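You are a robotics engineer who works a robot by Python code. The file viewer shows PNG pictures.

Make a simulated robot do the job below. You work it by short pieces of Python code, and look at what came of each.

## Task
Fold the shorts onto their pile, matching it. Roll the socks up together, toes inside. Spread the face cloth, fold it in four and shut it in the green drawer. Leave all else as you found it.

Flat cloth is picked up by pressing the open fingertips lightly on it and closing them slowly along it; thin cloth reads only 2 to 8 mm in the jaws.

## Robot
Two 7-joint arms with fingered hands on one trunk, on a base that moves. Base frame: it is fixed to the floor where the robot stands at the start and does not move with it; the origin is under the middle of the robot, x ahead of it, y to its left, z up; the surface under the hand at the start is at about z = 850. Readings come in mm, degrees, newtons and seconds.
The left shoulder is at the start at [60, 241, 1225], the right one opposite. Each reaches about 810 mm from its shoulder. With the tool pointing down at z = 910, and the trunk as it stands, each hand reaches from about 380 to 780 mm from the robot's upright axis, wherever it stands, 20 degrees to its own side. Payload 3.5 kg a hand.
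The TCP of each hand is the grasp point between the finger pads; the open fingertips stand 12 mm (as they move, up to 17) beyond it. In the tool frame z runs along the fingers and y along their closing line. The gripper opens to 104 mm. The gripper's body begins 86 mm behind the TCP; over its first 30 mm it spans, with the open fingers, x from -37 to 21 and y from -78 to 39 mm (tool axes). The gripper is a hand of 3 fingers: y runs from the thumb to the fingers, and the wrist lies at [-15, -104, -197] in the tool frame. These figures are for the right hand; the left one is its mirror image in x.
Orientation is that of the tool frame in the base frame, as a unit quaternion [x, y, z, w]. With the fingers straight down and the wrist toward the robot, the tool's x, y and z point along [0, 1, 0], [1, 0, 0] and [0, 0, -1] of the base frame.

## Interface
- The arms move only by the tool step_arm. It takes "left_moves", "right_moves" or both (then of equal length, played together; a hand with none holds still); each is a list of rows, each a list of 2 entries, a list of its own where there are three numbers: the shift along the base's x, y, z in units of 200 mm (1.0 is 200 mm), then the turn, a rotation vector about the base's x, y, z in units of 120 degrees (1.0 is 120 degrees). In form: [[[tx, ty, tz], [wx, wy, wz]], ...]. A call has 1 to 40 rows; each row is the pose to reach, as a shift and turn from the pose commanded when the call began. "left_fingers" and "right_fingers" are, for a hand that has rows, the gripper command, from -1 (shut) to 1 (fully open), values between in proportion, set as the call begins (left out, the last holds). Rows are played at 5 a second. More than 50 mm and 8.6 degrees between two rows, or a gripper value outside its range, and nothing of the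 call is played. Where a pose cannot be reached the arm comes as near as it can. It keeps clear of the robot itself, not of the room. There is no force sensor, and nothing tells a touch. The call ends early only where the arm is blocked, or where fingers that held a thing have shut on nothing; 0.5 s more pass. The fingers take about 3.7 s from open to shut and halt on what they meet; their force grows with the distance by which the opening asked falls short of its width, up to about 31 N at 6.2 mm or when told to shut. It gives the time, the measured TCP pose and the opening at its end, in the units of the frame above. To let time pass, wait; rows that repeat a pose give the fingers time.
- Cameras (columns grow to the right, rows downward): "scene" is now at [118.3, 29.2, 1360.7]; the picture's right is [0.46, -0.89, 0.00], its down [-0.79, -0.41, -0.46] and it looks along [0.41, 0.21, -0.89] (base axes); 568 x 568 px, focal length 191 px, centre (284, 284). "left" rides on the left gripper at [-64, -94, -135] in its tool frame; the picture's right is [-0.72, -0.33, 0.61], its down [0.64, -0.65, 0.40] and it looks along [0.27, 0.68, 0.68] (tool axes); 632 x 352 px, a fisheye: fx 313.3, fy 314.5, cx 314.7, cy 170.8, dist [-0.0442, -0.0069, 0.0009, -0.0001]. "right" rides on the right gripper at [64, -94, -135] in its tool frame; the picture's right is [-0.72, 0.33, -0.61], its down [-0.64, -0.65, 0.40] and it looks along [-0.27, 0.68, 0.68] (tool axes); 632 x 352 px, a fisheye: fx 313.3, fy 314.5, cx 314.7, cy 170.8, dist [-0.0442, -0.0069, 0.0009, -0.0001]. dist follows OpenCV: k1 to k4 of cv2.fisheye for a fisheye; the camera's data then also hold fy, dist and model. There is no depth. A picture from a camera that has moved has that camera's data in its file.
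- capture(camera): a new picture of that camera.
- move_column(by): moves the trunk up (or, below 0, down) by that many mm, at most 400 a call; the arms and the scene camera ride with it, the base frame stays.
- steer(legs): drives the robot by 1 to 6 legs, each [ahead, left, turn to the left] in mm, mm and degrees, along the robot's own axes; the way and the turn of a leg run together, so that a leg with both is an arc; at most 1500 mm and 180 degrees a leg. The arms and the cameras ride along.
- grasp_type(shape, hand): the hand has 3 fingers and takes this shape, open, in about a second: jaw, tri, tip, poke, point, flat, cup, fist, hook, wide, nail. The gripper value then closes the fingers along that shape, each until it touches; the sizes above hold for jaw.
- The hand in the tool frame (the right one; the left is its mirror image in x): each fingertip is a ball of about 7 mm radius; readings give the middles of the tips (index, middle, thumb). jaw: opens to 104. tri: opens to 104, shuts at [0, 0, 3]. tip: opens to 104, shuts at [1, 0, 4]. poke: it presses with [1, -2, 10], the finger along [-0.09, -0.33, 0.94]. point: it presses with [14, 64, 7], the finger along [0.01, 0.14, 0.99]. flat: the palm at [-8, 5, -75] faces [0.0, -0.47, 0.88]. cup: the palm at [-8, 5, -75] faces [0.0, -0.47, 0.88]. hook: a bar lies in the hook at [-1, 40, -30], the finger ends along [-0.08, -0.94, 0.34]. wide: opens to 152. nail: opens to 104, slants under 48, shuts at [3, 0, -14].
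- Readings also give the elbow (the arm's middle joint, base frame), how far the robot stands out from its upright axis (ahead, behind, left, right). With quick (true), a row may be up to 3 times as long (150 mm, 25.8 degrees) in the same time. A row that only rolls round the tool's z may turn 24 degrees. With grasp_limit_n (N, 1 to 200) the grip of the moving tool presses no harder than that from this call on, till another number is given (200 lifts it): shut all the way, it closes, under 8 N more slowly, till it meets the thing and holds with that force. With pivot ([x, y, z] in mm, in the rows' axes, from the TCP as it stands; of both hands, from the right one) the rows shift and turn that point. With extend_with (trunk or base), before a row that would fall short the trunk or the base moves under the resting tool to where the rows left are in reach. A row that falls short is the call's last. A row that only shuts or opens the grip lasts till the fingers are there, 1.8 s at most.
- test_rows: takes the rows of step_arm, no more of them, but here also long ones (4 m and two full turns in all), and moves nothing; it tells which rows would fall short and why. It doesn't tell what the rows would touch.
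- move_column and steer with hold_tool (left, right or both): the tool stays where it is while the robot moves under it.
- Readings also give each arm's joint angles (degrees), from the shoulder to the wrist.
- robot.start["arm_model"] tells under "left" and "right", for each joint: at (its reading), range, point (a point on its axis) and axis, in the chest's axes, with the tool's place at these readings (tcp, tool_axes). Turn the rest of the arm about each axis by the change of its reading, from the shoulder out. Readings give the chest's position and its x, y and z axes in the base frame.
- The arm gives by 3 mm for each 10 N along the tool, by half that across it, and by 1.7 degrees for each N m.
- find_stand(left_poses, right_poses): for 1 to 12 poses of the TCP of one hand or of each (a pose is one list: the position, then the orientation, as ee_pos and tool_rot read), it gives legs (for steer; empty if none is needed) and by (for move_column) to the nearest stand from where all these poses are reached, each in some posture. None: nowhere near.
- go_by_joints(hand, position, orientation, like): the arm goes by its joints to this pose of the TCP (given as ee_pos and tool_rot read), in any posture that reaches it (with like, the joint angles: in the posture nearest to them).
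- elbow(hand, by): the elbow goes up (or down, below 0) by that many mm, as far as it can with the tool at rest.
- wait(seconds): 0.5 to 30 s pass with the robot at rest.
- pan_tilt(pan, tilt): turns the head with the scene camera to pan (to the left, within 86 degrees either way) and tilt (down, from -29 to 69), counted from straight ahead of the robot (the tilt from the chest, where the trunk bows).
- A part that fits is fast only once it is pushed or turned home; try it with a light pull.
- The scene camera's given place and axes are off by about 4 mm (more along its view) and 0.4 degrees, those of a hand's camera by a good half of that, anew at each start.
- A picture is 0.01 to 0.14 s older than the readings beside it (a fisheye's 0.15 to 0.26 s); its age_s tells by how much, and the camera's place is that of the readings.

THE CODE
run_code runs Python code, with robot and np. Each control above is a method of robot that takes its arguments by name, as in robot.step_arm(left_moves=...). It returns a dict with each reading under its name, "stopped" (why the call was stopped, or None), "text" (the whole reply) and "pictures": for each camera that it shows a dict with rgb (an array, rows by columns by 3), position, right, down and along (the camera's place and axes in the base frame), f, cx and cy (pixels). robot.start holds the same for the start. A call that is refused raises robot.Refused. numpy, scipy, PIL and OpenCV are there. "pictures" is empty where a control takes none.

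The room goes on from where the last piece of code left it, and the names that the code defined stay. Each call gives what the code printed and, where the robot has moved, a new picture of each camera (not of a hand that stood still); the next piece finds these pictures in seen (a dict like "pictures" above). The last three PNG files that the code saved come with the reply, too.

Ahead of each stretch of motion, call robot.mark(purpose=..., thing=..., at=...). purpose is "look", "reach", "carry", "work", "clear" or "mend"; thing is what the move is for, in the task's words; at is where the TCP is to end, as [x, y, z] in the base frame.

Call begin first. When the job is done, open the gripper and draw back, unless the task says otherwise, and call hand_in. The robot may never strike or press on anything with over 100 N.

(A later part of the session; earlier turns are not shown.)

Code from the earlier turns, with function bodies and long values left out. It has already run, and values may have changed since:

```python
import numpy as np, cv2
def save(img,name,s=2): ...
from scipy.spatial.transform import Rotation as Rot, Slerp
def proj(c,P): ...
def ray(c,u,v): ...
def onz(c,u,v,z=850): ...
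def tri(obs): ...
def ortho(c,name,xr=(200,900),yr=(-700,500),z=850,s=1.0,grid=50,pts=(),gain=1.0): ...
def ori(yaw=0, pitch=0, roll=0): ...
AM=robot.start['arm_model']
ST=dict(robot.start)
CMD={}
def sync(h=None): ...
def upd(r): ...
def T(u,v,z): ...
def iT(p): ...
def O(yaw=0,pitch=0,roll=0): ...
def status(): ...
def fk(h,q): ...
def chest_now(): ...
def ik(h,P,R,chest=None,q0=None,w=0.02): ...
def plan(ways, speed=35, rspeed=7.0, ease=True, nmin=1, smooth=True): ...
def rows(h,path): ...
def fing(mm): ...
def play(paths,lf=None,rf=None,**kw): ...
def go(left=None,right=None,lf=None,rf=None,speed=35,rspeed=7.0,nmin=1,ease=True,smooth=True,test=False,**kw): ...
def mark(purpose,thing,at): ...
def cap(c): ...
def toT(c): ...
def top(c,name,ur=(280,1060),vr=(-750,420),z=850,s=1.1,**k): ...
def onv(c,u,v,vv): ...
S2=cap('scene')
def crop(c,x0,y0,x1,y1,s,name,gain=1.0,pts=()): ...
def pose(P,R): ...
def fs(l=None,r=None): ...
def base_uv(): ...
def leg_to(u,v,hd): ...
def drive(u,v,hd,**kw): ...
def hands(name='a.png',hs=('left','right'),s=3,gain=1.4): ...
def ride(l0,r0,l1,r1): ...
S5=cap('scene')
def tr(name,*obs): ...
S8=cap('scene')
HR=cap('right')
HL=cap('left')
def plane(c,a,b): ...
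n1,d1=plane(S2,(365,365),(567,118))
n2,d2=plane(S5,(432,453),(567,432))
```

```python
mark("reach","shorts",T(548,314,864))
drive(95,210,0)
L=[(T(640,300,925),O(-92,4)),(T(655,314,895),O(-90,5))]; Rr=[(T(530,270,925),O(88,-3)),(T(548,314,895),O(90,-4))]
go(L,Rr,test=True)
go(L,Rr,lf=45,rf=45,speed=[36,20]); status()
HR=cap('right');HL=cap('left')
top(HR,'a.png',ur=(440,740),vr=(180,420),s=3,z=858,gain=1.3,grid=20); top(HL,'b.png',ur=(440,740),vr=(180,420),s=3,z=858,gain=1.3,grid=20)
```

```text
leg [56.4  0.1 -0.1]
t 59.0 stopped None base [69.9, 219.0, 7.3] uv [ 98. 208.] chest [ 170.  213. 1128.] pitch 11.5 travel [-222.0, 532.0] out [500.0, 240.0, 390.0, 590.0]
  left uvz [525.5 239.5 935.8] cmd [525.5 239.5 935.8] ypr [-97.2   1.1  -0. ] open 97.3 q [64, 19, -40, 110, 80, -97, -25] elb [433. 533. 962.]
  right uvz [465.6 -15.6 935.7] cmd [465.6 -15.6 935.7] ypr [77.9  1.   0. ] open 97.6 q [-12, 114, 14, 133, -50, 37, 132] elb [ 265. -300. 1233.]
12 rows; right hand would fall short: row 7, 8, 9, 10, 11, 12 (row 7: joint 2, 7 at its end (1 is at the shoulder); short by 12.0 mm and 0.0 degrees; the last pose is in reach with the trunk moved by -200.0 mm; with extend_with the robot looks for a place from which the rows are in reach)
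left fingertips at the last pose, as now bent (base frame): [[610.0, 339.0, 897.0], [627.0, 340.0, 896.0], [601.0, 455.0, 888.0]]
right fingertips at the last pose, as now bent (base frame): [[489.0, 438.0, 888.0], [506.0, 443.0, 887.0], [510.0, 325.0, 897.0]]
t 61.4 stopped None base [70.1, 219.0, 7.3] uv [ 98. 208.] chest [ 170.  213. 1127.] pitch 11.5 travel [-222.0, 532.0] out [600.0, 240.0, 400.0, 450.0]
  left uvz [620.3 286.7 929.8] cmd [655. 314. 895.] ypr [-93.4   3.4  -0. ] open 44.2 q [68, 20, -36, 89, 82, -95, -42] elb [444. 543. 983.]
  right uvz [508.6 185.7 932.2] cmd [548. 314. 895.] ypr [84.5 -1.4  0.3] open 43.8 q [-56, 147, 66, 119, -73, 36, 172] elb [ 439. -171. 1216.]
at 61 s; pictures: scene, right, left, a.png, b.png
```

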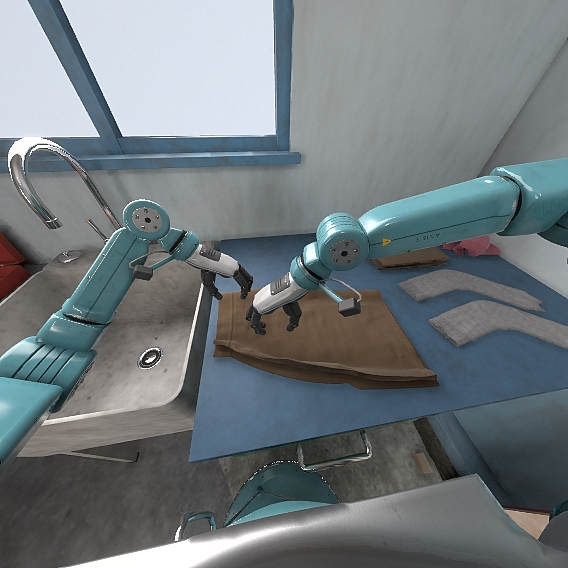

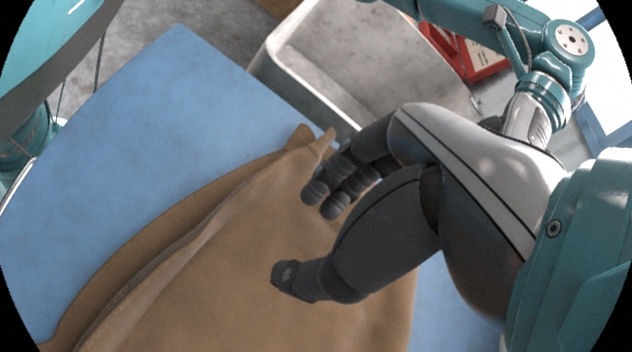

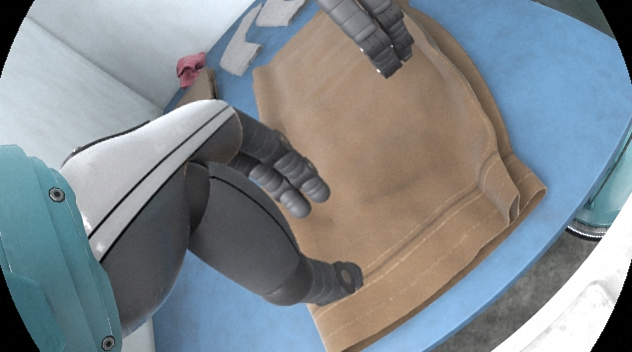

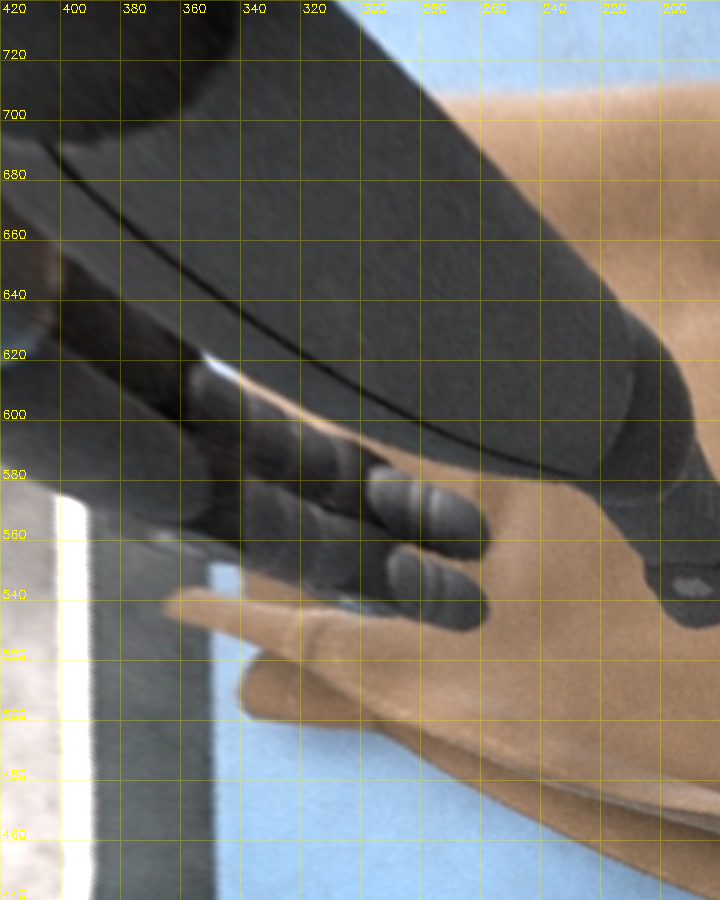

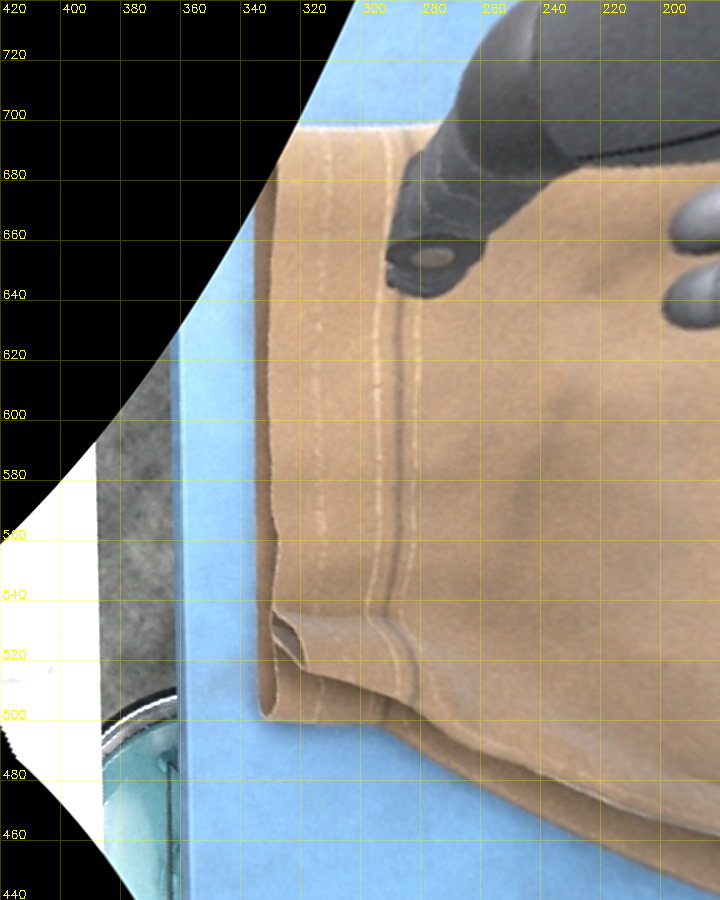

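```python
print(ST['text'][:400]); sync()
def testp(paths):
    N=len(next(iter(paths.values()))); idx=np.unique(np.linspace(0,N-1,min(N,40)).round().astype(int))
    return robot.test_rows(**{h+'_moves':rows(h,[paths[h][i] for i in idx]) for h in paths})['text']
def go(left=None,right=None,lf=None,rf=None,speed=35,rspeed=7.0,nmin=1,ease=True,smooth=True,test=False,force=False,**kw):
    ways={h:w for h,w in (('left',left),('right',right)) if w is not None}
    paths=plan(ways,speed,rspeed,ease,nmin,smooth); N=len(next(iter(paths.values())))
    t=testp(paths) if not force else 'every row is in reach'
    if test: print(N,'rows;',t.split('\n')[0]); return
    if not t.startswith('every row is in reach'): raise RuntimeError(t.split('\n')[0])
    r=play(paths,lf,rf,**kw)
    for h in paths:
        if np.linalg.norm(np.array(ST[h+'_ee_pos'])-CMD[h][0])>15:
            print('OFF TARGET',h,r['text'][:300]); sync(); raise RuntimeError('off target')
    if r['stopped']: raise RuntimeError('stopped')
    return r
def tcp_of(h,q):
    cp,cR=chest_now(); a,b,pts=fk(h,q); return iT(cR@a+cp),iT(cR@pts[3]+cp)
for q0 in ([100,25,-90,110,100,-50,0],[124,33,-114,119,107,-36,-8],[80,10,-70,100,100,-70,20]):
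    q,e,er,el=ik('right',T(548,314,930),O(90,-4),q0=q0); print(q.round(),round(e,1),round(er,1),iT(el).round())
q,e,er,el=ik('right',T(548,314,930),O(90,-4),q0=[124,33,-114,119,107,-36,-8])
qa=np.array(ST['right_joint angles'])
for s in np.linspace(0,1,11): print(round(s,1),[x.round() for x in tcp_of('right',qa+(q-qa)*s)])
```

```text
time_s: 61.4
left_ee_pos: [577.6, 365.2, 929.8]
left_tool_rot: [0.999, 0.036, 0.001, 0.03]
left_opening: 44.2
left_shape: jaw
left_fingertips: [[-5.6, 28.7, 4.1], [11.1, 29.3, 4.3], [-0.2, -29.9, 2.9]]
left_joint angles: [67.9, 20.5, -36.1, 88.8, 82.0, -95.0, -41.9]
left_elbow: [369.0, 596.0, 983.0]
right_ee_pos: [480.0, 250.5, 932.2]
right_tool_rot: [-0.017, 1.0, -0.012, -0.002]
right_opening: 43
[104.   9. -91.  90.  99. -56. -11.] 0.0 0.0 [ 492.  -47. 1137.]
[ 117.    7. -107.   90.  114.  -44.  -16.] 0.0 0.0 [ 484.  -38. 1195.]
[ 91.   8. -76.  90.  85. -70. -10.] 0.0 0.0 [ 489.  -40. 1077.]
0.0 [array([508., 186., 932.]), array([ 440., -171., 1216.])]
0.1 [array([583.,  91., 983.]), array([ 371., -234., 1251.])]
0.2 [array([ 637.,   -7., 1046.]), array([ 296., -285., 1244.])]
0.3 [array([ 668., -105., 1087.]), array([ 239., -317., 1197.])]
0.4 [array([ 689., -173., 1080.]), array([ 218., -329., 1127.])]
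0.5 [array([ 718., -170., 1036.]), array([ 240., -319., 1059.])]
0.6 [array([750., -78., 993.]), array([ 298., -288., 1014.])]
0.7 [array([749.,  75., 978.]), array([ 373., -240., 1009.])]
0.8 [array([693., 224., 977.]), array([ 441., -179., 1045.])]
0.9 [array([608., 309., 960.]), array([ 481., -109., 1114.])]
1.0 [array([548., 314., 930.]), array([ 484.,  -38., 1195.])]
at 61 s; pictures: none, as the robot has not moved
```

```python
def chest_at(u,v,hd,by=-100):
    pit=6.4-by*0.05; fx=40-by*0.3; z=1227.5+by
    Rz=Rot.from_euler('z',hd+7.5,degrees=True); R=Rz*Rot.from_euler('y',pit,degrees=True)
    return T(u,v,0)+Rz.apply([fx,0,z]),R.as_matrix()
QN={'right':[60,30,-40,100,30,-70,30],'left':[60,20,-40,100,30,-80,20]}
def margin(h,q):
    rg=np.array(AM[h]['range']); return np.minimum(q-rg[:,0],rg[:,1]-q).min()
def chk(h,P,R,ch,q0=None):
    q,e,er,el=ik(h,P,R,ch,QN[h] if q0 is None else q0); 
    return f"{h[0]} e{e:.0f}/{er:.0f} m{margin(h,q):.0f} q{q.round().astype(int).tolist()} el{iT(el).round().astype(int).tolist()}"
for st in [(98,130,-20),(60,200,-30),(90,250,-40),(30,200,-20)]:
    ch=chest_at(*st); print(st)
    print('  ',chk('left',T(590,314,865),O(-90,5),ch)); print('  ',chk('left',T(590,-160,885),O(-90,-15),ch)); print('  ',chk('left',T(655,40,872),O(-90,25),ch))
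    for y,p in ((-90,10),(-90,25),(-60,25),(-45,25)): print('  ',y,p,chk('right',T(440,40,872),O(y,p),ch))
```

```text
(98, 130, -20)
   l e0/0 m6 q[19, 36, 23, 114, 82, -109, -51] el[381, 482, 892]
   l e0/0 m6 q[80, -17, -45, 48, 46, -88, -22] el[483, 133, 1038]
   l e0/0 m41 q[43, 23, -16, 95, 77, -74, -45] el[461, 369, 897]
   -90 10 r e47/19 m0 q[5, -23, -61, 112, -80, -115, 80] el[132, 12, 856]
   -90 25 r e47/19 m0 q[6, -23, -64, 103, -91, -115, 78] el[136, 11, 856]
   -60 25 r e7/3 m0 q[12, -23, -69, 105, -83, -115, 62] el[160, 3, 856]
   -45 25 r e0/0 m0 q[17, -17, -74, 113, -73, -115, 55] el[172, -31, 845]
(60, 200, -30)
   l e0/0 m7 q[16, 35, 29, 115, 78, -108, -48] el[389, 499, 887]
   l e2/1 m3 q[94, -20, -36, 12, 46, -74, -34] el[437, 120, 1111]
   l e0/0 m44 q[44, 25, -13, 90, 75, -71, -44] el[468, 383, 906]
   -90 10 r e39/17 m0 q[20, -23, -57, 104, -65, -115, 77] el[136, 40, 861]
   -90 25 r e38/16 m0 q[20, -23, -62, 96, -77, -115, 76] el[136, 41, 861]
   -60 25 r e0/0 m0 q[26, -22, -66, 100, -66, -115, 61] el[156, 27, 866]
   -45 25 r e0/0 m0 q[34, -12, -73, 112, -50, -115, 59] el[163, -36, 858]
(90, 250, -40)
   l e0/0 m2 q[7, 26, 44, 128, 77, -113, -43] el[409, 493, 861]
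   l e0/0 m15 q[85, -8, -39, 37, 44, -83, -19] el[497, 144, 1059]
   l e0/0 m41 q[34, 33, -9, 103, 72, -65, -34] el[510, 421, 898]
   -90 10 r e32/13 m0 q[21, -23, -59, 104, -62, -115, 72] el[141, 77, 862]
   -90 25 r e29/12 m0 q[22, -23, -65, 96, -74, -115, 73] el[142, 78, 863]
   -60 25 r e0/0 m0 q[30, -17, -72, 106, -57, -115, 60] el[154, 34, 861]
   -45 25 r e0/0 m0 q[41, -7, -78, 117, -38, -115, 62] el[159, -41, 868]
(30, 200, -20)
   l e0/0 m20 q[36, 41, -2, 100, 81, -95, -49] el[377, 541, 929]
   l e32/10 m0 q[98, -23, -89, 16, 97, -59, -33] el[397, 169, 1108]
   l e0/0 m33 q[59, 10, -19, 66, 73, -72, -56] el[436, 357, 942]
   -90 10 r e36/16 m0 q[22, -23, -46, 104, -68, -115, 75] el[145, 48, 862]
   -90 25 r e34/15 m0 q[23, -23, -51, 96, -80, -115, 75] el[146, 49, 863]
   -60 25 r e0/0 m0 q[27, -20, -57, 103, -69, -115, 60] el[157, 30, 862]
   -45 25 r e0/0 m0 q[32, -8, -64, 114, -54, -115, 57] el[164, -32, 852]
at 61 s; pictures: none, as the robot has not moved
```

```python
def chest_at(u,v,hd,by=-100):
    pit=max(0,6.4-by*0.05); fx=max(0,40-by*0.3); z=1227.5+by
    Rz=Rot.from_euler('z',hd+7.5,degrees=True); R=Rz*Rot.from_euler('y',pit,degrees=True)
    return T(u,v,0)+Rz.apply([fx,0,z]),R.as_matrix()
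for st in [(110,200,-35,100),(110,250,-45,150),(150,300,-50,150),(110,330,-55,50),(130,200,-35,200),(100,400,-60,0)]:
    ch=chest_at(*st); print(st)
    print('  ',chk('left',T(655,40,872),O(-90,25),ch))
    for y,p in ((-90,0),(-90,20),(-70,20),(-50,20)): print('  ',y,p,chk('right',T(440,40,872),O(y,p),ch,[30,10,-40,90,-40,-80,70]))
```

```text
(110, 200, -35, 100)
   l e0/0 m38 q[26, 15, -6, 58, 78, -58, -82] el[435, 356, 1073]
   -90 0 r e0/0 m0 q[22, -23, -55, 63, -31, -106, 107] el[167, 37, 1082]
   -90 20 r e11/3 m0 q[38, -23, -90, 52, -4, -115, 130] el[208, 14, 1112]
   -70 20 r e0/0 m2 q[12, -21, -62, 64, -57, -96, 97] el[126, 57, 1063]
   -50 20 r e0/0 m14 q[10, -9, -66, 81, -53, -84, 83] el[82, 14, 1038]
(110, 250, -45, 150)
   l e0/0 m37 q[26, 14, 3, 43, 81, -53, -94] el[453, 349, 1126]
   -90 0 r e3/1 m0 q[41, -23, -89, 41, 11, -90, 122] el[181, 43, 1178]
   -90 20 r e22/7 m0 q[33, -23, -90, 44, -12, -97, 125] el[160, 64, 1155]
   -70 20 r e0/0 m0 q[23, -23, -76, 43, -39, -85, 108] el[134, 88, 1135]
   -50 20 r e0/0 m12 q[13, -11, -65, 65, -51, -68, 87] el[66, 71, 1096]
(150, 300, -50, 150)
   l e0/0 m36 q[18, 13, -1, 56, 78, -45, -84] el[475, 392, 1107]
   -90 0 r e0/0 m1 q[20, -22, -50, 54, -34, -87, 96] el[152, 130, 1129]
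   -90 20 r e5/2 m0 q[33, -23, -90, 40, -15, -95, 122] el[182, 113, 1153]
   -70 20 r e0/0 m8 q[13, -15, -62, 60, -54, -77, 95] el[107, 137, 1103]
   -50 20 r e0/0 m20 q[12, -3, -65, 75, -47, -63, 81] el[56, 100, 1086]
(110, 330, -55, 50)
   l e0/0 m50 q[17, 27, -4, 80, 74, -46, -55] el[495, 436, 1020]
   -90 0 r e0/0 m0 q[39, -23, -63, 61, -16, -102, 95] el[148, 103, 1064]
   -90 20 r e6/2 m0 q[47, -23, -90, 57, -8, -107, 113] el[161, 89, 1081]
   -70 20 r e0/0 m4 q[21, -19, -62, 73, -49, -85, 78] el[93, 149, 1015]
   -50 20 r e0/0 m16 q[21, -7, -64, 87, -38, -73, 64] el[47, 111, 997]
(130, 200, -35, 200)
   l e7/2 m10 q[39, 10, -20, 12, 109, -50, -121] el[479, 299, 1212]
   -90 0 r e0/0 m0 q[31, -23, -78, 36, -4, -89, 128] el[206, 28, 1201]
   -90 20 r e24/8 m0 q[28, -23, -90, 37, -10, -96, 135] el[195, 37, 1193]
   -70 20 r e4/1 m0 q[24, -23, -89, 34, -25, -88, 125] el[180, 48, 1184]
   -50 20 r e0/0 m11 q[9, -12, -66, 56, -57, -72, 102] el[103, 31, 1143]
(100, 400, -60, 0)
   l e0/0 m57 q[24, 34, -9, 84, 70, -44, -39] el[533, 462, 993]
   -90 0 r e0/0 m0 q[53, -23, -65, 59, -4, -101, 91] el[146, 122, 1052]
   -90 20 r e4/1 m0 q[59, -23, -90, 58, -1, -105, 107] el[153, 116, 1064]
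   -70 20 r e0/0 m4 q[31, -19, -60, 76, -41, -85, 69] el[93, 176, 981]
   -50 20 r e0/0 m15 q[31, -8, -60, 89, -28, -73, 54] el[49, 145, 963]
at 61 s; pictures: none, as the robot has not moved
```

```python
ch=chest_at(130,250,-42,0)
for P,R in [(T(590,314,865),O(-90,5)),(T(590,70,1050),O(-90,0)),(T(590,-160,885),O(-90,-15)),(T(590,-230,885),O(-90,-15)),(T(655,40,872),O(-90,25))]: print(chk('left',P,R,ch))
print(chk('right',T(450,35,872),O(-55,22),ch,[30,10,-40,90,-40,-80,70]))
mark("mend","right arm posture",T(560,-80,1020))
upd(robot.move_column(by=100)); sync(); status()
P,R=T(560,-80,1020),O(5,10)
q,e,er,el=ik('right',P,R,q0=[55,40,-45,120,15,-85,50]); print(q.round(),e,er,iT(el).round())
qa=np.array(ST['right_joint angles'])
for s in np.linspace(0,1,6): print(round(s,1),[x.round() for x in tcp_of('right',qa+(q-qa)*s)])
```

```text
l e0/0 m20 q[65, 100, -103, 124, 113, -16, -57] el[518, 630, 1233]
l e0/0 m22 q[52, 39, -27, 119, 67, -93, 4] el[598, 395, 1075]
l e0/0 m11 q[74, -12, -39, 23, 40, -68, -24] el[487, 141, 1137]
l e30/8 m5 q[80, -18, -61, 11, 62, -52, -23] el[461, 121, 1161]
l e0/0 m49 q[21, 34, -17, 95, 75, -47, -44] el[512, 448, 986]
r e0/0 m15 q[15, -8, -67, 102, -53, -95, 67] el[101, 44, 935]
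t 63.2 stopped None base [70.2, 219.0, 7.3] uv [ 98. 208.] chest [ 139.  213. 1228.] pitch 6.3 travel [-322.0, 432.0] out [600.0, 240.0, 380.0, 450.0]
  left uvz [ 621.3  287.1 1028.2] cmd [ 621.3  287.1 1028.2] ypr [-93.4   3.4  -0.2] open 44.8 q [66, 17, -35, 78, 80, -96, -48] elb [ 423.  523. 1097.]
  right uvz [ 508.1  185.6 1031. ] cmd [ 508.1  185.6 1031. ] ypr [84.5 -1.4  0.3] open 44.8 q [-67, 147, 71, 112, -72, 41, 166] elb [ 416. -170. 1293.]
[ 43.  74. -39. 134.  44. -68.  53.] 0.008124824087598645 0.0029569938271669905 [ 238. -312. 1158.]
0.0 [array([ 508.,  186., 1031.]), array([ 417., -170., 1293.])]
0.2 [array([ 568.,  112., 1102.]), array([ 341., -236., 1348.])]
0.4 [array([ 629.,    4., 1186.]), array([ 255., -289., 1346.])]
0.6 [array([ 646., -126., 1203.]), array([ 195., -321., 1292.])]
0.8 [array([ 622., -167., 1118.]), array([ 189., -329., 1217.])]
1.0 [array([ 560.,  -80., 1020.]), array([ 238., -312., 1158.])]
at 63 s; pictures: scene, right, left
```

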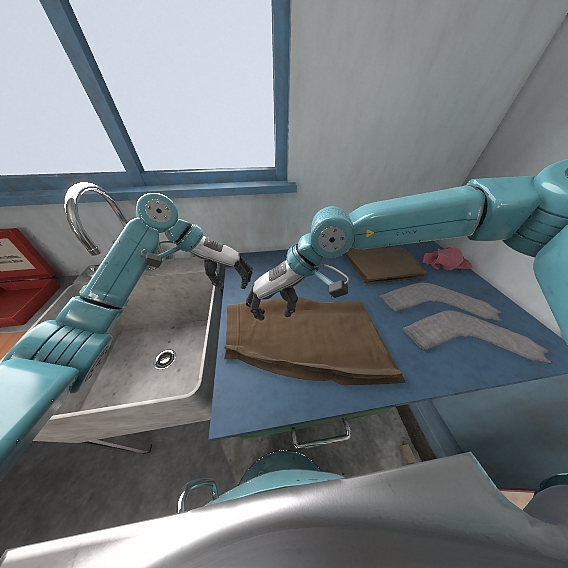

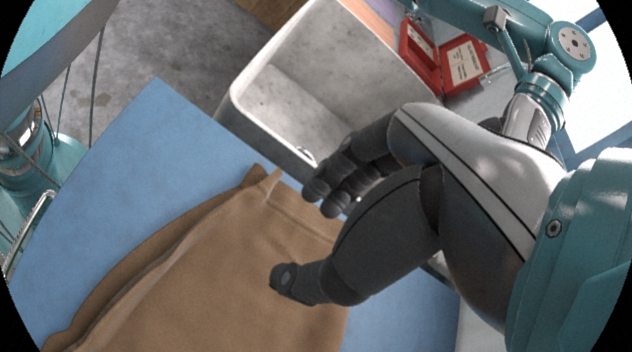

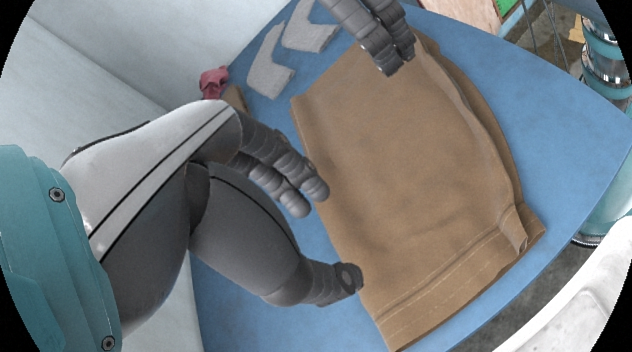

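```python
ch=chest_at(125,185,-37,0)
for P_,R_ in [(T(590,314,865),O(-90,5)),(T(590,-160,885),O(-90,-15)),(T(590,-225,885),O(-90,0)),(T(655,40,872),O(-90,25))]: print(chk('left',P_,R_,ch,[30,30,0,100,75,-80,-50]))
print(chk('right',T(450,35,872),O(-50,22),ch,[30,10,-40,90,-40,-80,70]))
r=upd(robot.go_by_joints(hand='right',position=list(map(float,P)),orientation=list(map(float,R.as_quat())),like=list(map(float,q)))); sync(); status()
mark("reach","shorts",T(590,314,864))
drive(125,185,-37,hold_tool='left')
upd(robot.pan_tilt(pan=22,tilt=55));
```

```text
l e0/0 m22 q[-16, 27, 38, 118, 76, -93, -62] el[347, 510, 976]
l e0/0 m16 q[61, -7, -34, 51, 32, -81, -22] el[491, 144, 1074]
l e0/0 m12 q[62, -11, -29, 42, 35, -63, -28] el[479, 129, 1080]
l e0/0 m45 q[17, 22, 0, 96, 71, -66, -55] el[449, 381, 955]
r e0/0 m12 q[13, -11, -72, 100, -57, -98, 69] el[111, -1, 937]
t 67.0 stopped None base [70.1, 219.0, 7.3] uv [ 98. 208.] chest [ 138.  213. 1228.] pitch 6.3 travel [-322.0, 432.0] out [600.0, 240.0, 390.0, 600.0]
  left uvz [ 619.8  286.8 1030.5] cmd [ 619.8  286.8 1030.5] ypr [-93.4   3.4  -0.1] open 44.8 q [66, 17, -35, 78, 80, -96, -48] elb [ 423.  524. 1098.]
  right uvz [ 560.1  -79.7 1019.7] cmd [ 560.1  -79.7 1019.7] ypr [ 5.  10.1  0. ] open 44.8 q [42, 73, -37, 134, 44, -68, 52] elb [ 237. -311. 1154.]
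leg [ 33.4 -13.4 -36.8]
t 72.9 stopped None base [100.0, 205.0, -28.8] uv [126. 190.] chest [ 157.  167. 1228.] pitch 6.4 travel [-322.0, 433.0] out [520.0, 240.0, 560.0, 600.0]
  left uvz [ 618.7  292.4 1030.2] cmd [ 618.7  292.4 1030.2] ypr [-92.8   3.4   0.1] open 44.8 q [-3, 54, 36, 123, 96, -96, -35] elb [ 464.  556. 1061.]
  right uvz [ 323.8 -318.3 1020. ] cmd [ 323.8 -318.3 1020. ] ypr [-31.2  10.2   0.1] open 44.8 q [42, 73, -37, 134, 44, -68, 52] elb [ -73. -314. 1154.]
at 74 s; pictures: scene, right, left
```

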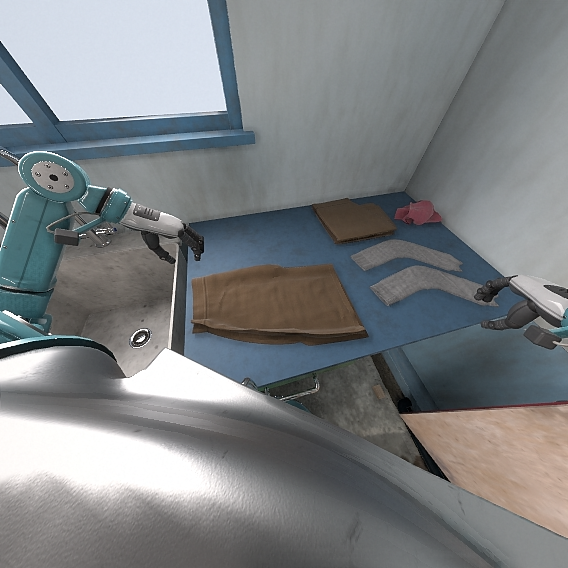

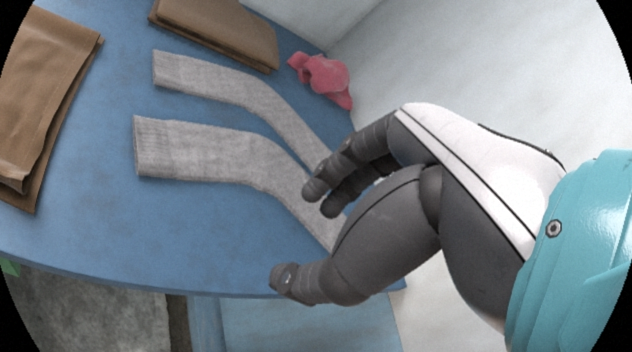

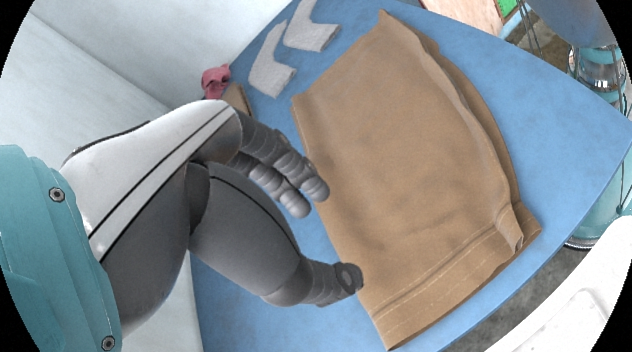

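```python
go(left=[(T(594,314,905),O(-90,5)),(T(592,314,868),O(-90,5))],speed=[32,14]); status()
go(left=[(T(592,314,861),O(-90,5))],nmin=3); status()
print(ST['left_fingertips']); hands(hs=('left',),s=3)
```

```text
t 76.2 stopped None base [100.0, 204.9, -28.8] uv [126. 190.] chest [ 157.  167. 1228.] pitch 6.4 travel [-322.0, 433.0] out [520.0, 240.0, 540.0, 600.0]
  left uvz [592.  314.4 867.7] cmd [592. 314. 868.] ypr [-90.1   5.1   0.2] open 44.8 q [-19, 34, 34, 118, 80, -85, -59] elb [355. 543. 996.]
  right uvz [ 323.7 -318.2 1020.1] cmd [ 323.8 -318.3 1020. ] ypr [-31.2  10.2   0.1] open 44.8 q [42, 73, -37, 134, 44, -68, 52] elb [ -74. -314. 1154.]
t 77.0 stopped None base [100.0, 205.0, -28.8] uv [126. 190.] chest [ 156.  167. 1228.] pitch 6.3 travel [-322.0, 433.0] out [520.0, 240.0, 540.0, 600.0]
  left uvz [592.  314.5 864.5] cmd [592. 314. 861.] ypr [-90.1   5.    0.3] open 45.1 q [-19, 33, 34, 118, 79, -85, -60] elb [354. 542. 996.]
  right uvz [ 323.3 -318.3 1020.2] cmd [ 323.8 -318.3 1020. ] ypr [-31.2  10.2   0.1] open 44.8 q [42, 73, -37, 134, 44, -68, 52] elb [ -74. -314. 1154.]
[[-5.6, 28.7, 4.1], [11.1, 29.3, 4.3], [-0.2, -29.9, 2.9]]
at 77 s; pictures: scene, left, a.png
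```

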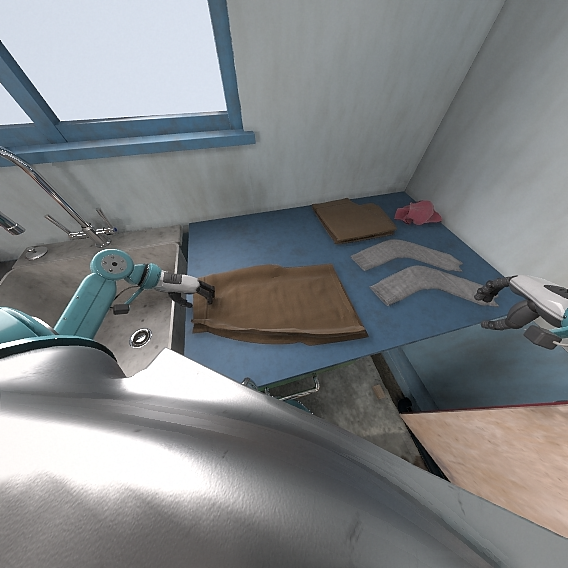

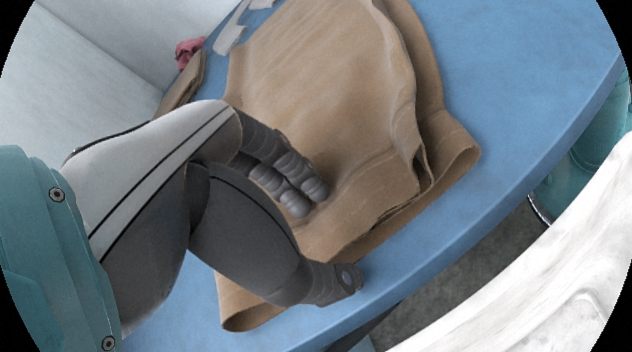

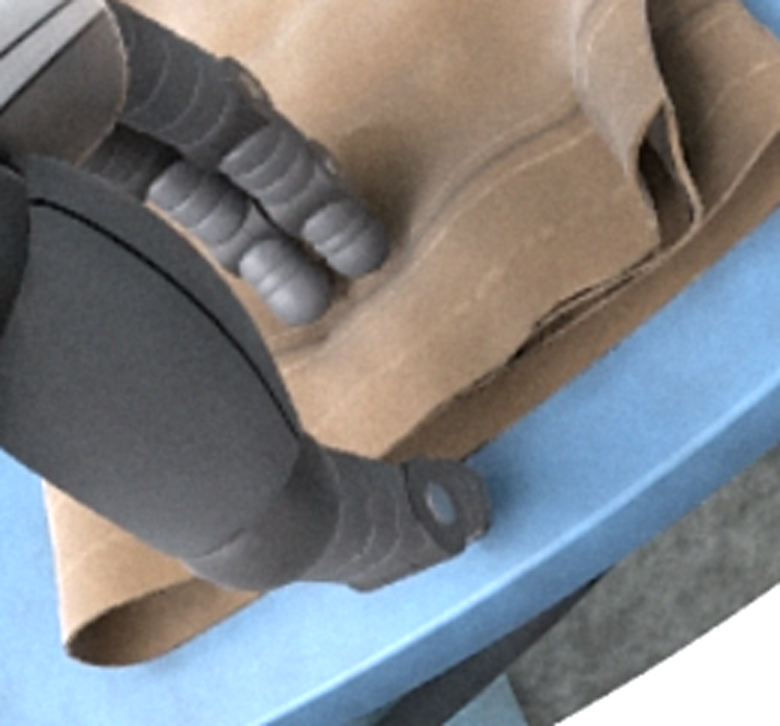

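```python
N=9
path=[(T(592,314-24*min(1,(i+1)/8),861.5+1.0*min(1,(i+1)/8)),O(-90,6+12*min(1,(i+1)/8))) for i in range(N)]+[(T(592,290,862.5),O(-90,18))]*3
play({'left':path},lf=0); status(); print(ST['left_fingertips']); hands('b.png',hs=('left',),s=3)
mark("work","shorts",T(592,-160,885))
go(left=[(T(592,286,885),O(-90,17)),(T(592,270,930),O(-90,12))],speed=16); status(); hands(hs=('left',),s=3)
S9=cap('scene'); crop(S9,140,230,400,380,5,'c.png',1.5)
```

```text
t 79.9 stopped None base [100.0, 204.9, -28.8] uv [126. 190.] chest [ 156.  167. 1228.] pitch 6.3 travel [-322.0, 433.0] out [520.0, 240.0, 550.0, 600.0]
  left uvz [591.7 289.7 866.4] cmd [592.  290.  862.5] ypr [-90.4  18.2   0.4] open 0.0 q [-18, 28, 35, 112, 88, -83, -68] elb [340. 524. 979.]
  right uvz [ 323.2 -318.3 1020.3] cmd [ 323.8 -318.3 1020. ] ypr [-31.3  10.2   0.1] open 44.8 q [42, 73, -37, 134, 44, -68, 52] elb [ -74. -314. 1154.]
[[-6.4, -1.5, 2.8], [12.6, -1.0, 3.3], [0.3, -12.5, 1.7]]
t 81.6 stopped None base [100.0, 204.9, -28.8] uv [126. 190.] chest [ 157.  167. 1227.] pitch 6.4 travel [-322.0, 433.0] out [520.0, 240.0, 520.0, 600.0]
  left uvz [592.  270.1 930.3] cmd [592. 270. 930.] ypr [-89.7  12.   -0.2] open 0.0 q [-13, 35, 34, 124, 85, -86, -49] elb [379. 534. 994.]
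  right uvz [ 323.7 -318.3 1020.2] cmd [ 323.8 -318.3 1020. ] ypr [-31.2  10.2   0.1] open 44.8 q [42, 73, -37, 134, 44, -68, 52] elb [ -73. -314. 1154.]
at 82 s; pictures: scene, left, b.png, a.png, c.png
```

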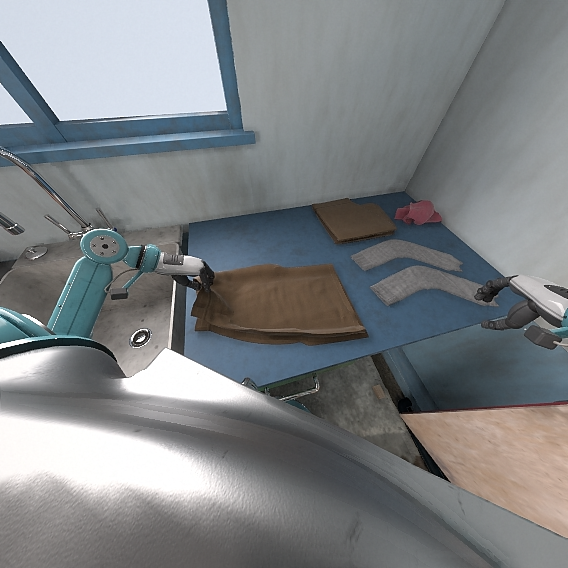

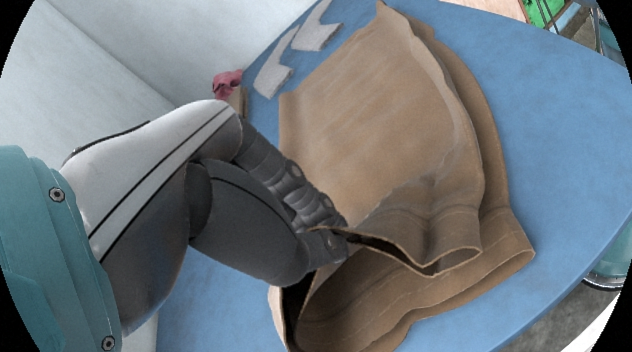

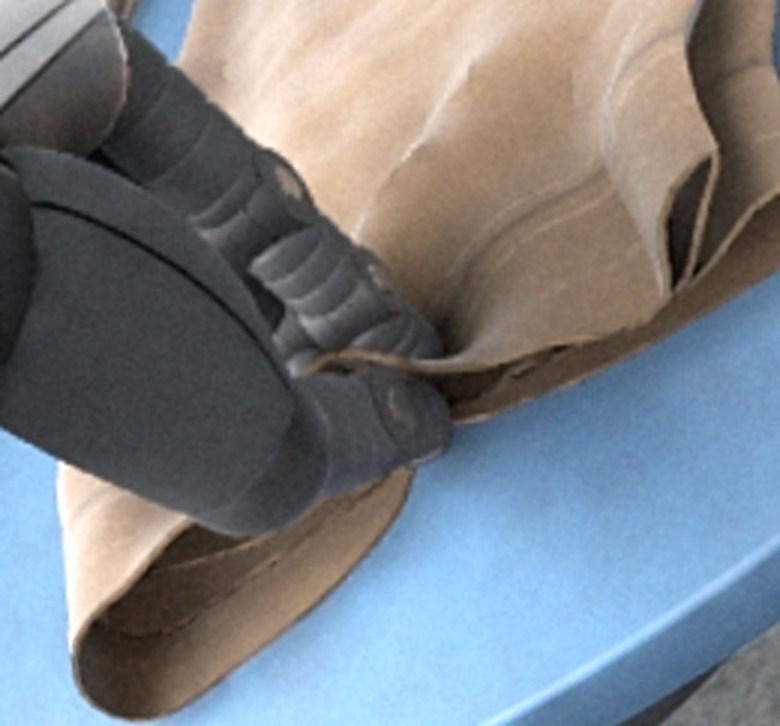

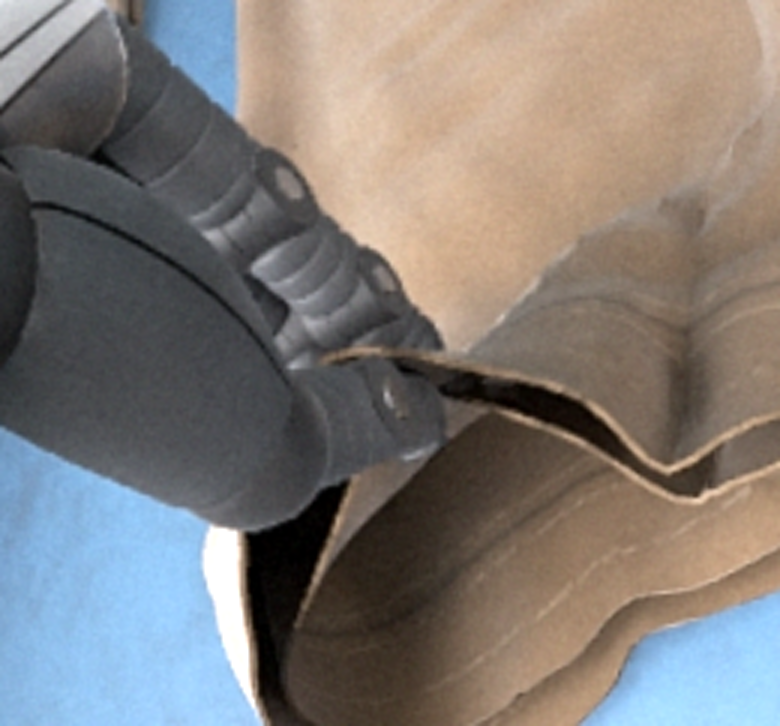

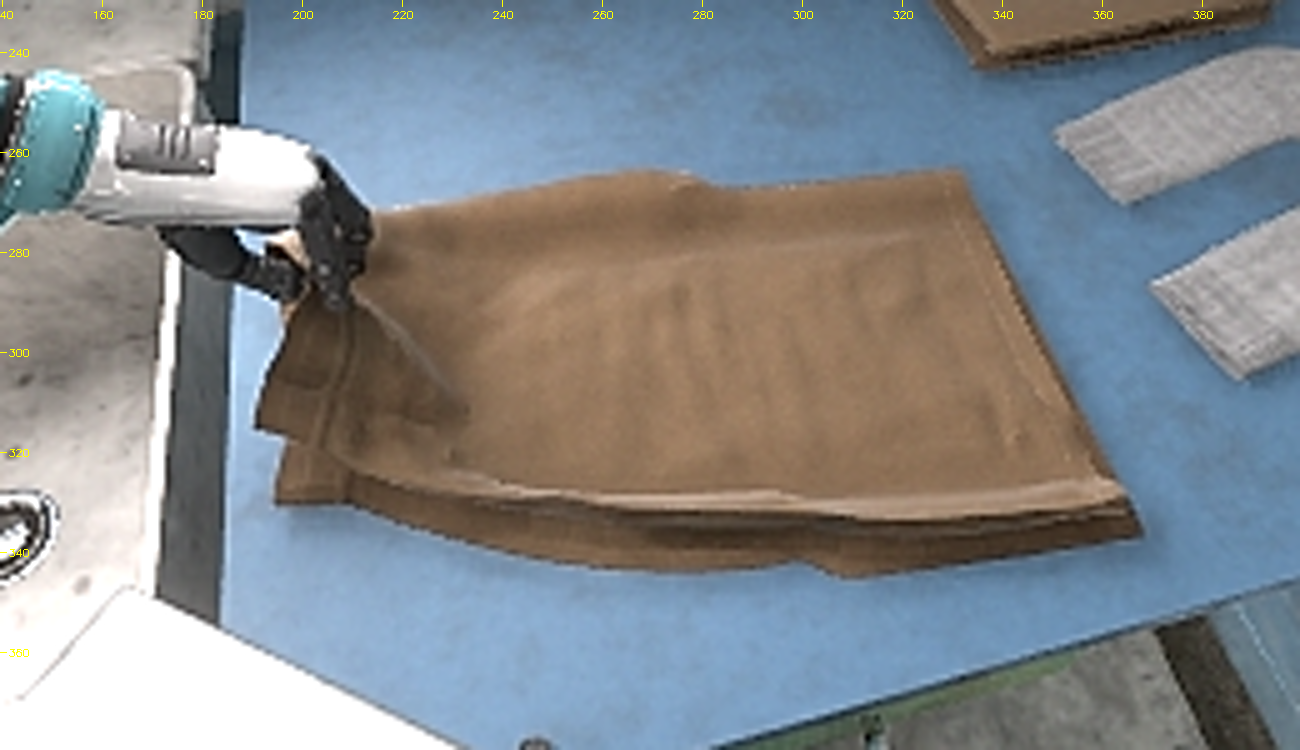

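```python
mark("mend","shorts",T(592,290,870))
go(left=[(T(592,286,888),O(-90,20)),(T(592,292,874),O(-90,22))],speed=16)
go(left=[(T(592,298,879),O(-90,20))],lf=45,nmin=7)
go(left=[(T(590,312,900),O(-88,14)),(T(545,315,935),O(-72,8))],speed=20)
drive(122,195,10,hold_tool='left')
upd(robot.pan_tilt(pan=-8,tilt=55));
HL=cap('left'); S9=cap('scene'); top(HL,'b.png',ur=(440,740),vr=(180,420),s=3,z=858,gain=1.3,grid=20); top(S9,'a.png',z=858,ur=(280,800),vr=(-300,420),s=1.7,gain=1.3)
```

```text
leg [-5.   4.  46.3]
t 93.4 stopped None base [95.9, 208.5, 17.8] uv [122. 194.] chest [ 160.  203. 1228.] pitch 6.4 travel [-322.0, 432.0] out [520.0, 240.0, 380.0, 600.0]
  left uvz [543.8 317.2 935. ] cmd [543.8 317.2 935. ] ypr [-71.4   8.    0. ] open 45.1 q [37, 16, -28, 106, 62, -88, -36] elb [289. 545. 985.]
  right uvz [ 627.8   -8.7 1020. ] cmd [ 627.8   -8.7 1020. ] ypr [15.5 10.2 -0. ] open 44.8 q [42, 73, -37, 134, 44, -68, 52] elb [ 353. -295. 1154.]
at 95 s; pictures: scene, right, left, b.png, a.png
```

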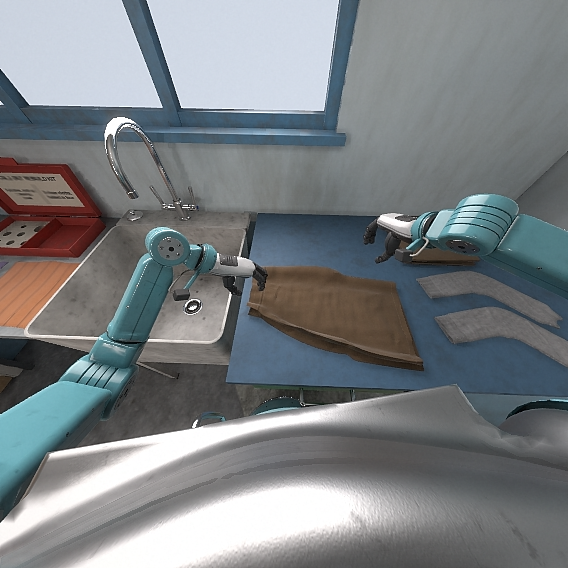

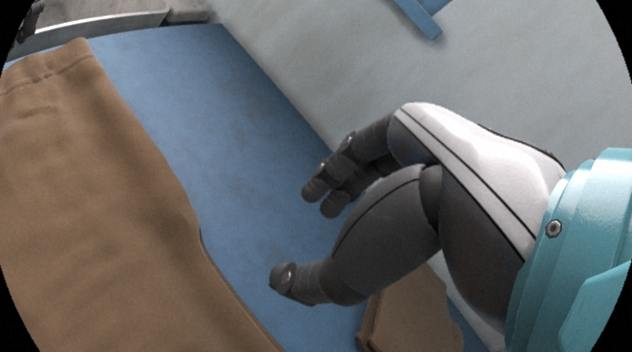

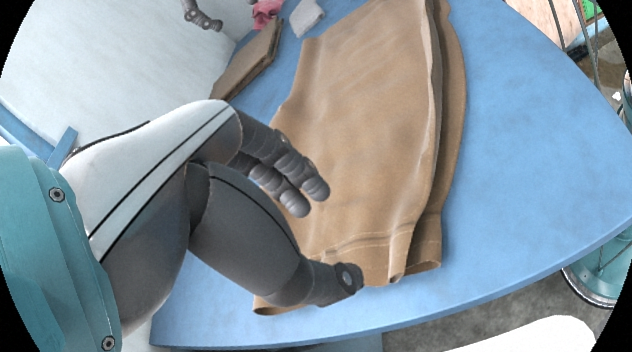

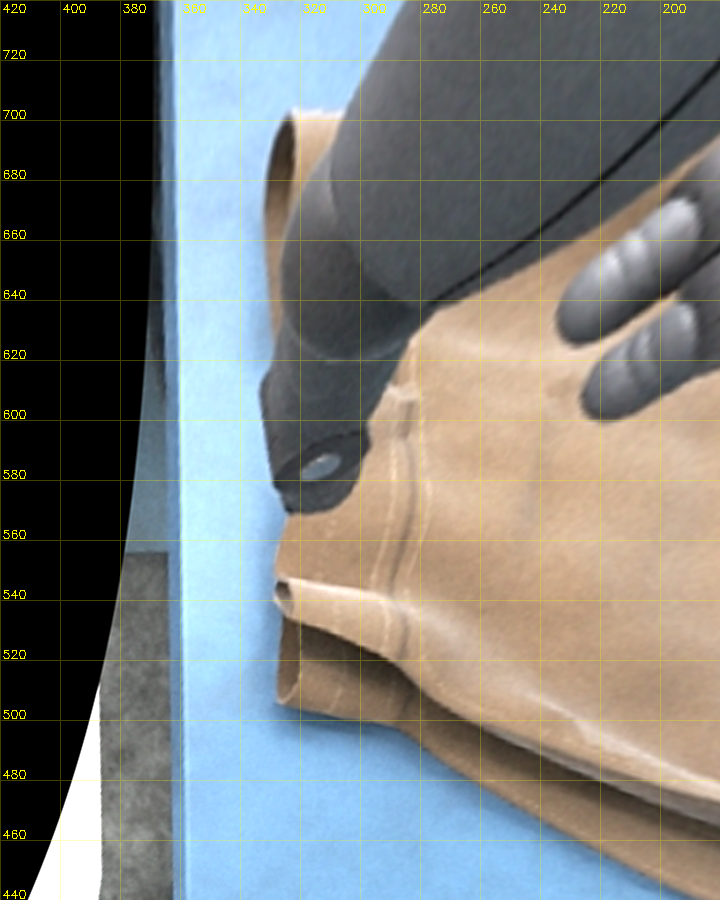

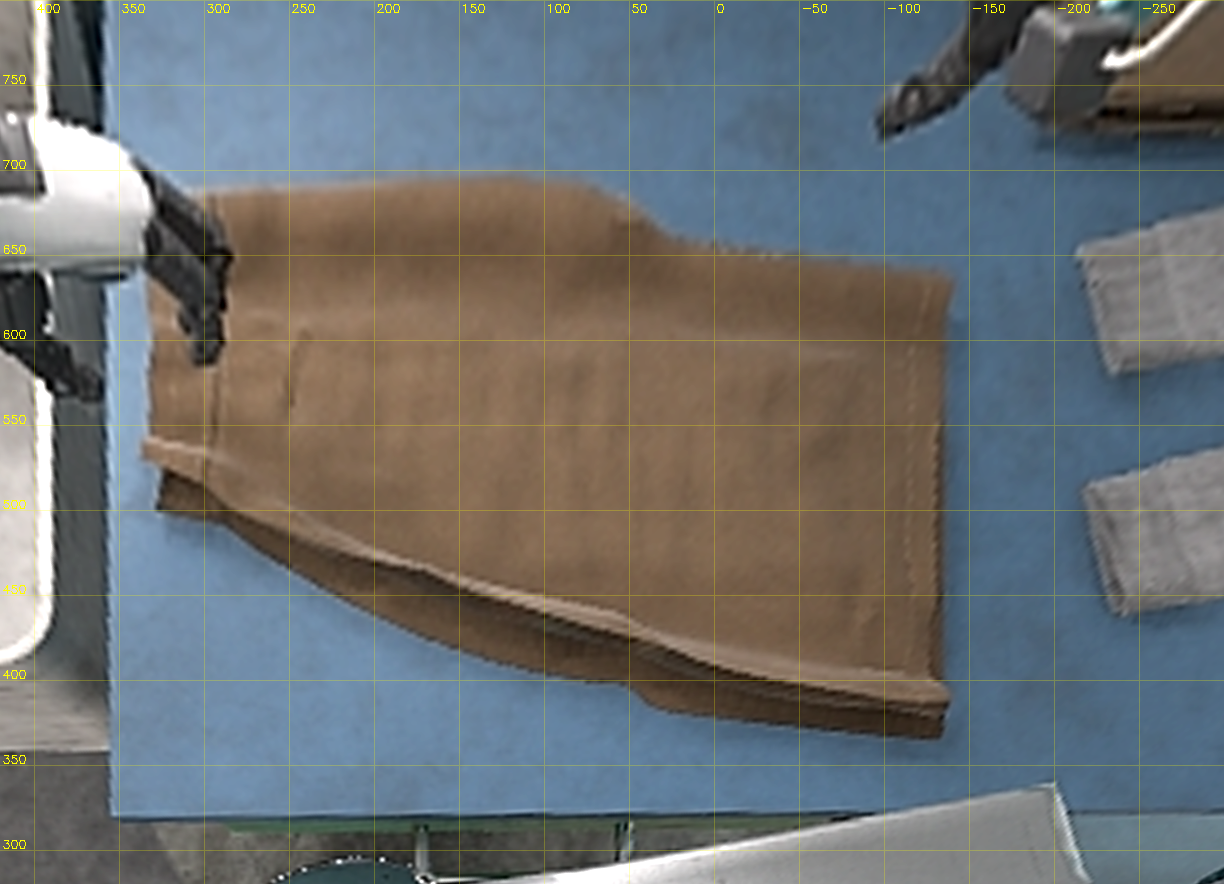

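```python
mark("reach","shorts",T(670,305,863))
L=[(T(530,298,915),O(-63,8)),(T(526,292,870),O(-60,8))]; Rr=[(T(672,290,915),O(86,-4)),(T(670,305,872),O(90,-6))]
go(L,Rr,rf=45,speed=[38,14]); status()
go([(T(526,292,862),O(-60,8))],[(T(670,305,861),O(90,-6))],nmin=3); status(); hands(s=2.5)
```

```text
t 98.4 stopped None base [95.9, 208.5, 17.9] uv [122. 194.] chest [ 160.  203. 1228.] pitch 6.3 travel [-322.0, 432.0] out [620.0, 240.0, 370.0, 320.0]
  left uvz [526.  292.1 869.6] cmd [526. 292. 870.] ypr [-60.1   7.9  -0.3] open 45.1 q [25, 16, -32, 109, 48, -76, -29] elb [239. 529. 954.]
  right uvz [669.9 305.  871.7] cmd [670. 305. 872.] ypr [89.8 -5.7  0. ] open 44.8 q [68, 4, -61, 52, 73, -67, -43] elb [ 490.   20. 1092.]
t 99.3 stopped None base [95.9, 208.5, 17.9] uv [122. 194.] chest [ 158.  202. 1228.] pitch 6.3 travel [-322.0, 432.0] out [610.0, 240.0, 370.0, 310.0]
  left uvz [525.4 292.4 867.3] cmd [526. 292. 862.] ypr [-60.1   7.7  -0.1] open 45.4 q [25, 16, -32, 109, 47, -76, -29] elb [238. 529. 954.]
  right uvz [669.6 305.9 864.6] cmd [670. 305. 861.] ypr [89.7 -5.5 -0.2] open 44.8 q [67, 4, -61, 51, 73, -66, -44] elb [ 488.   22. 1090.]
at 100 s; pictures: scene, right, left, a.png
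```

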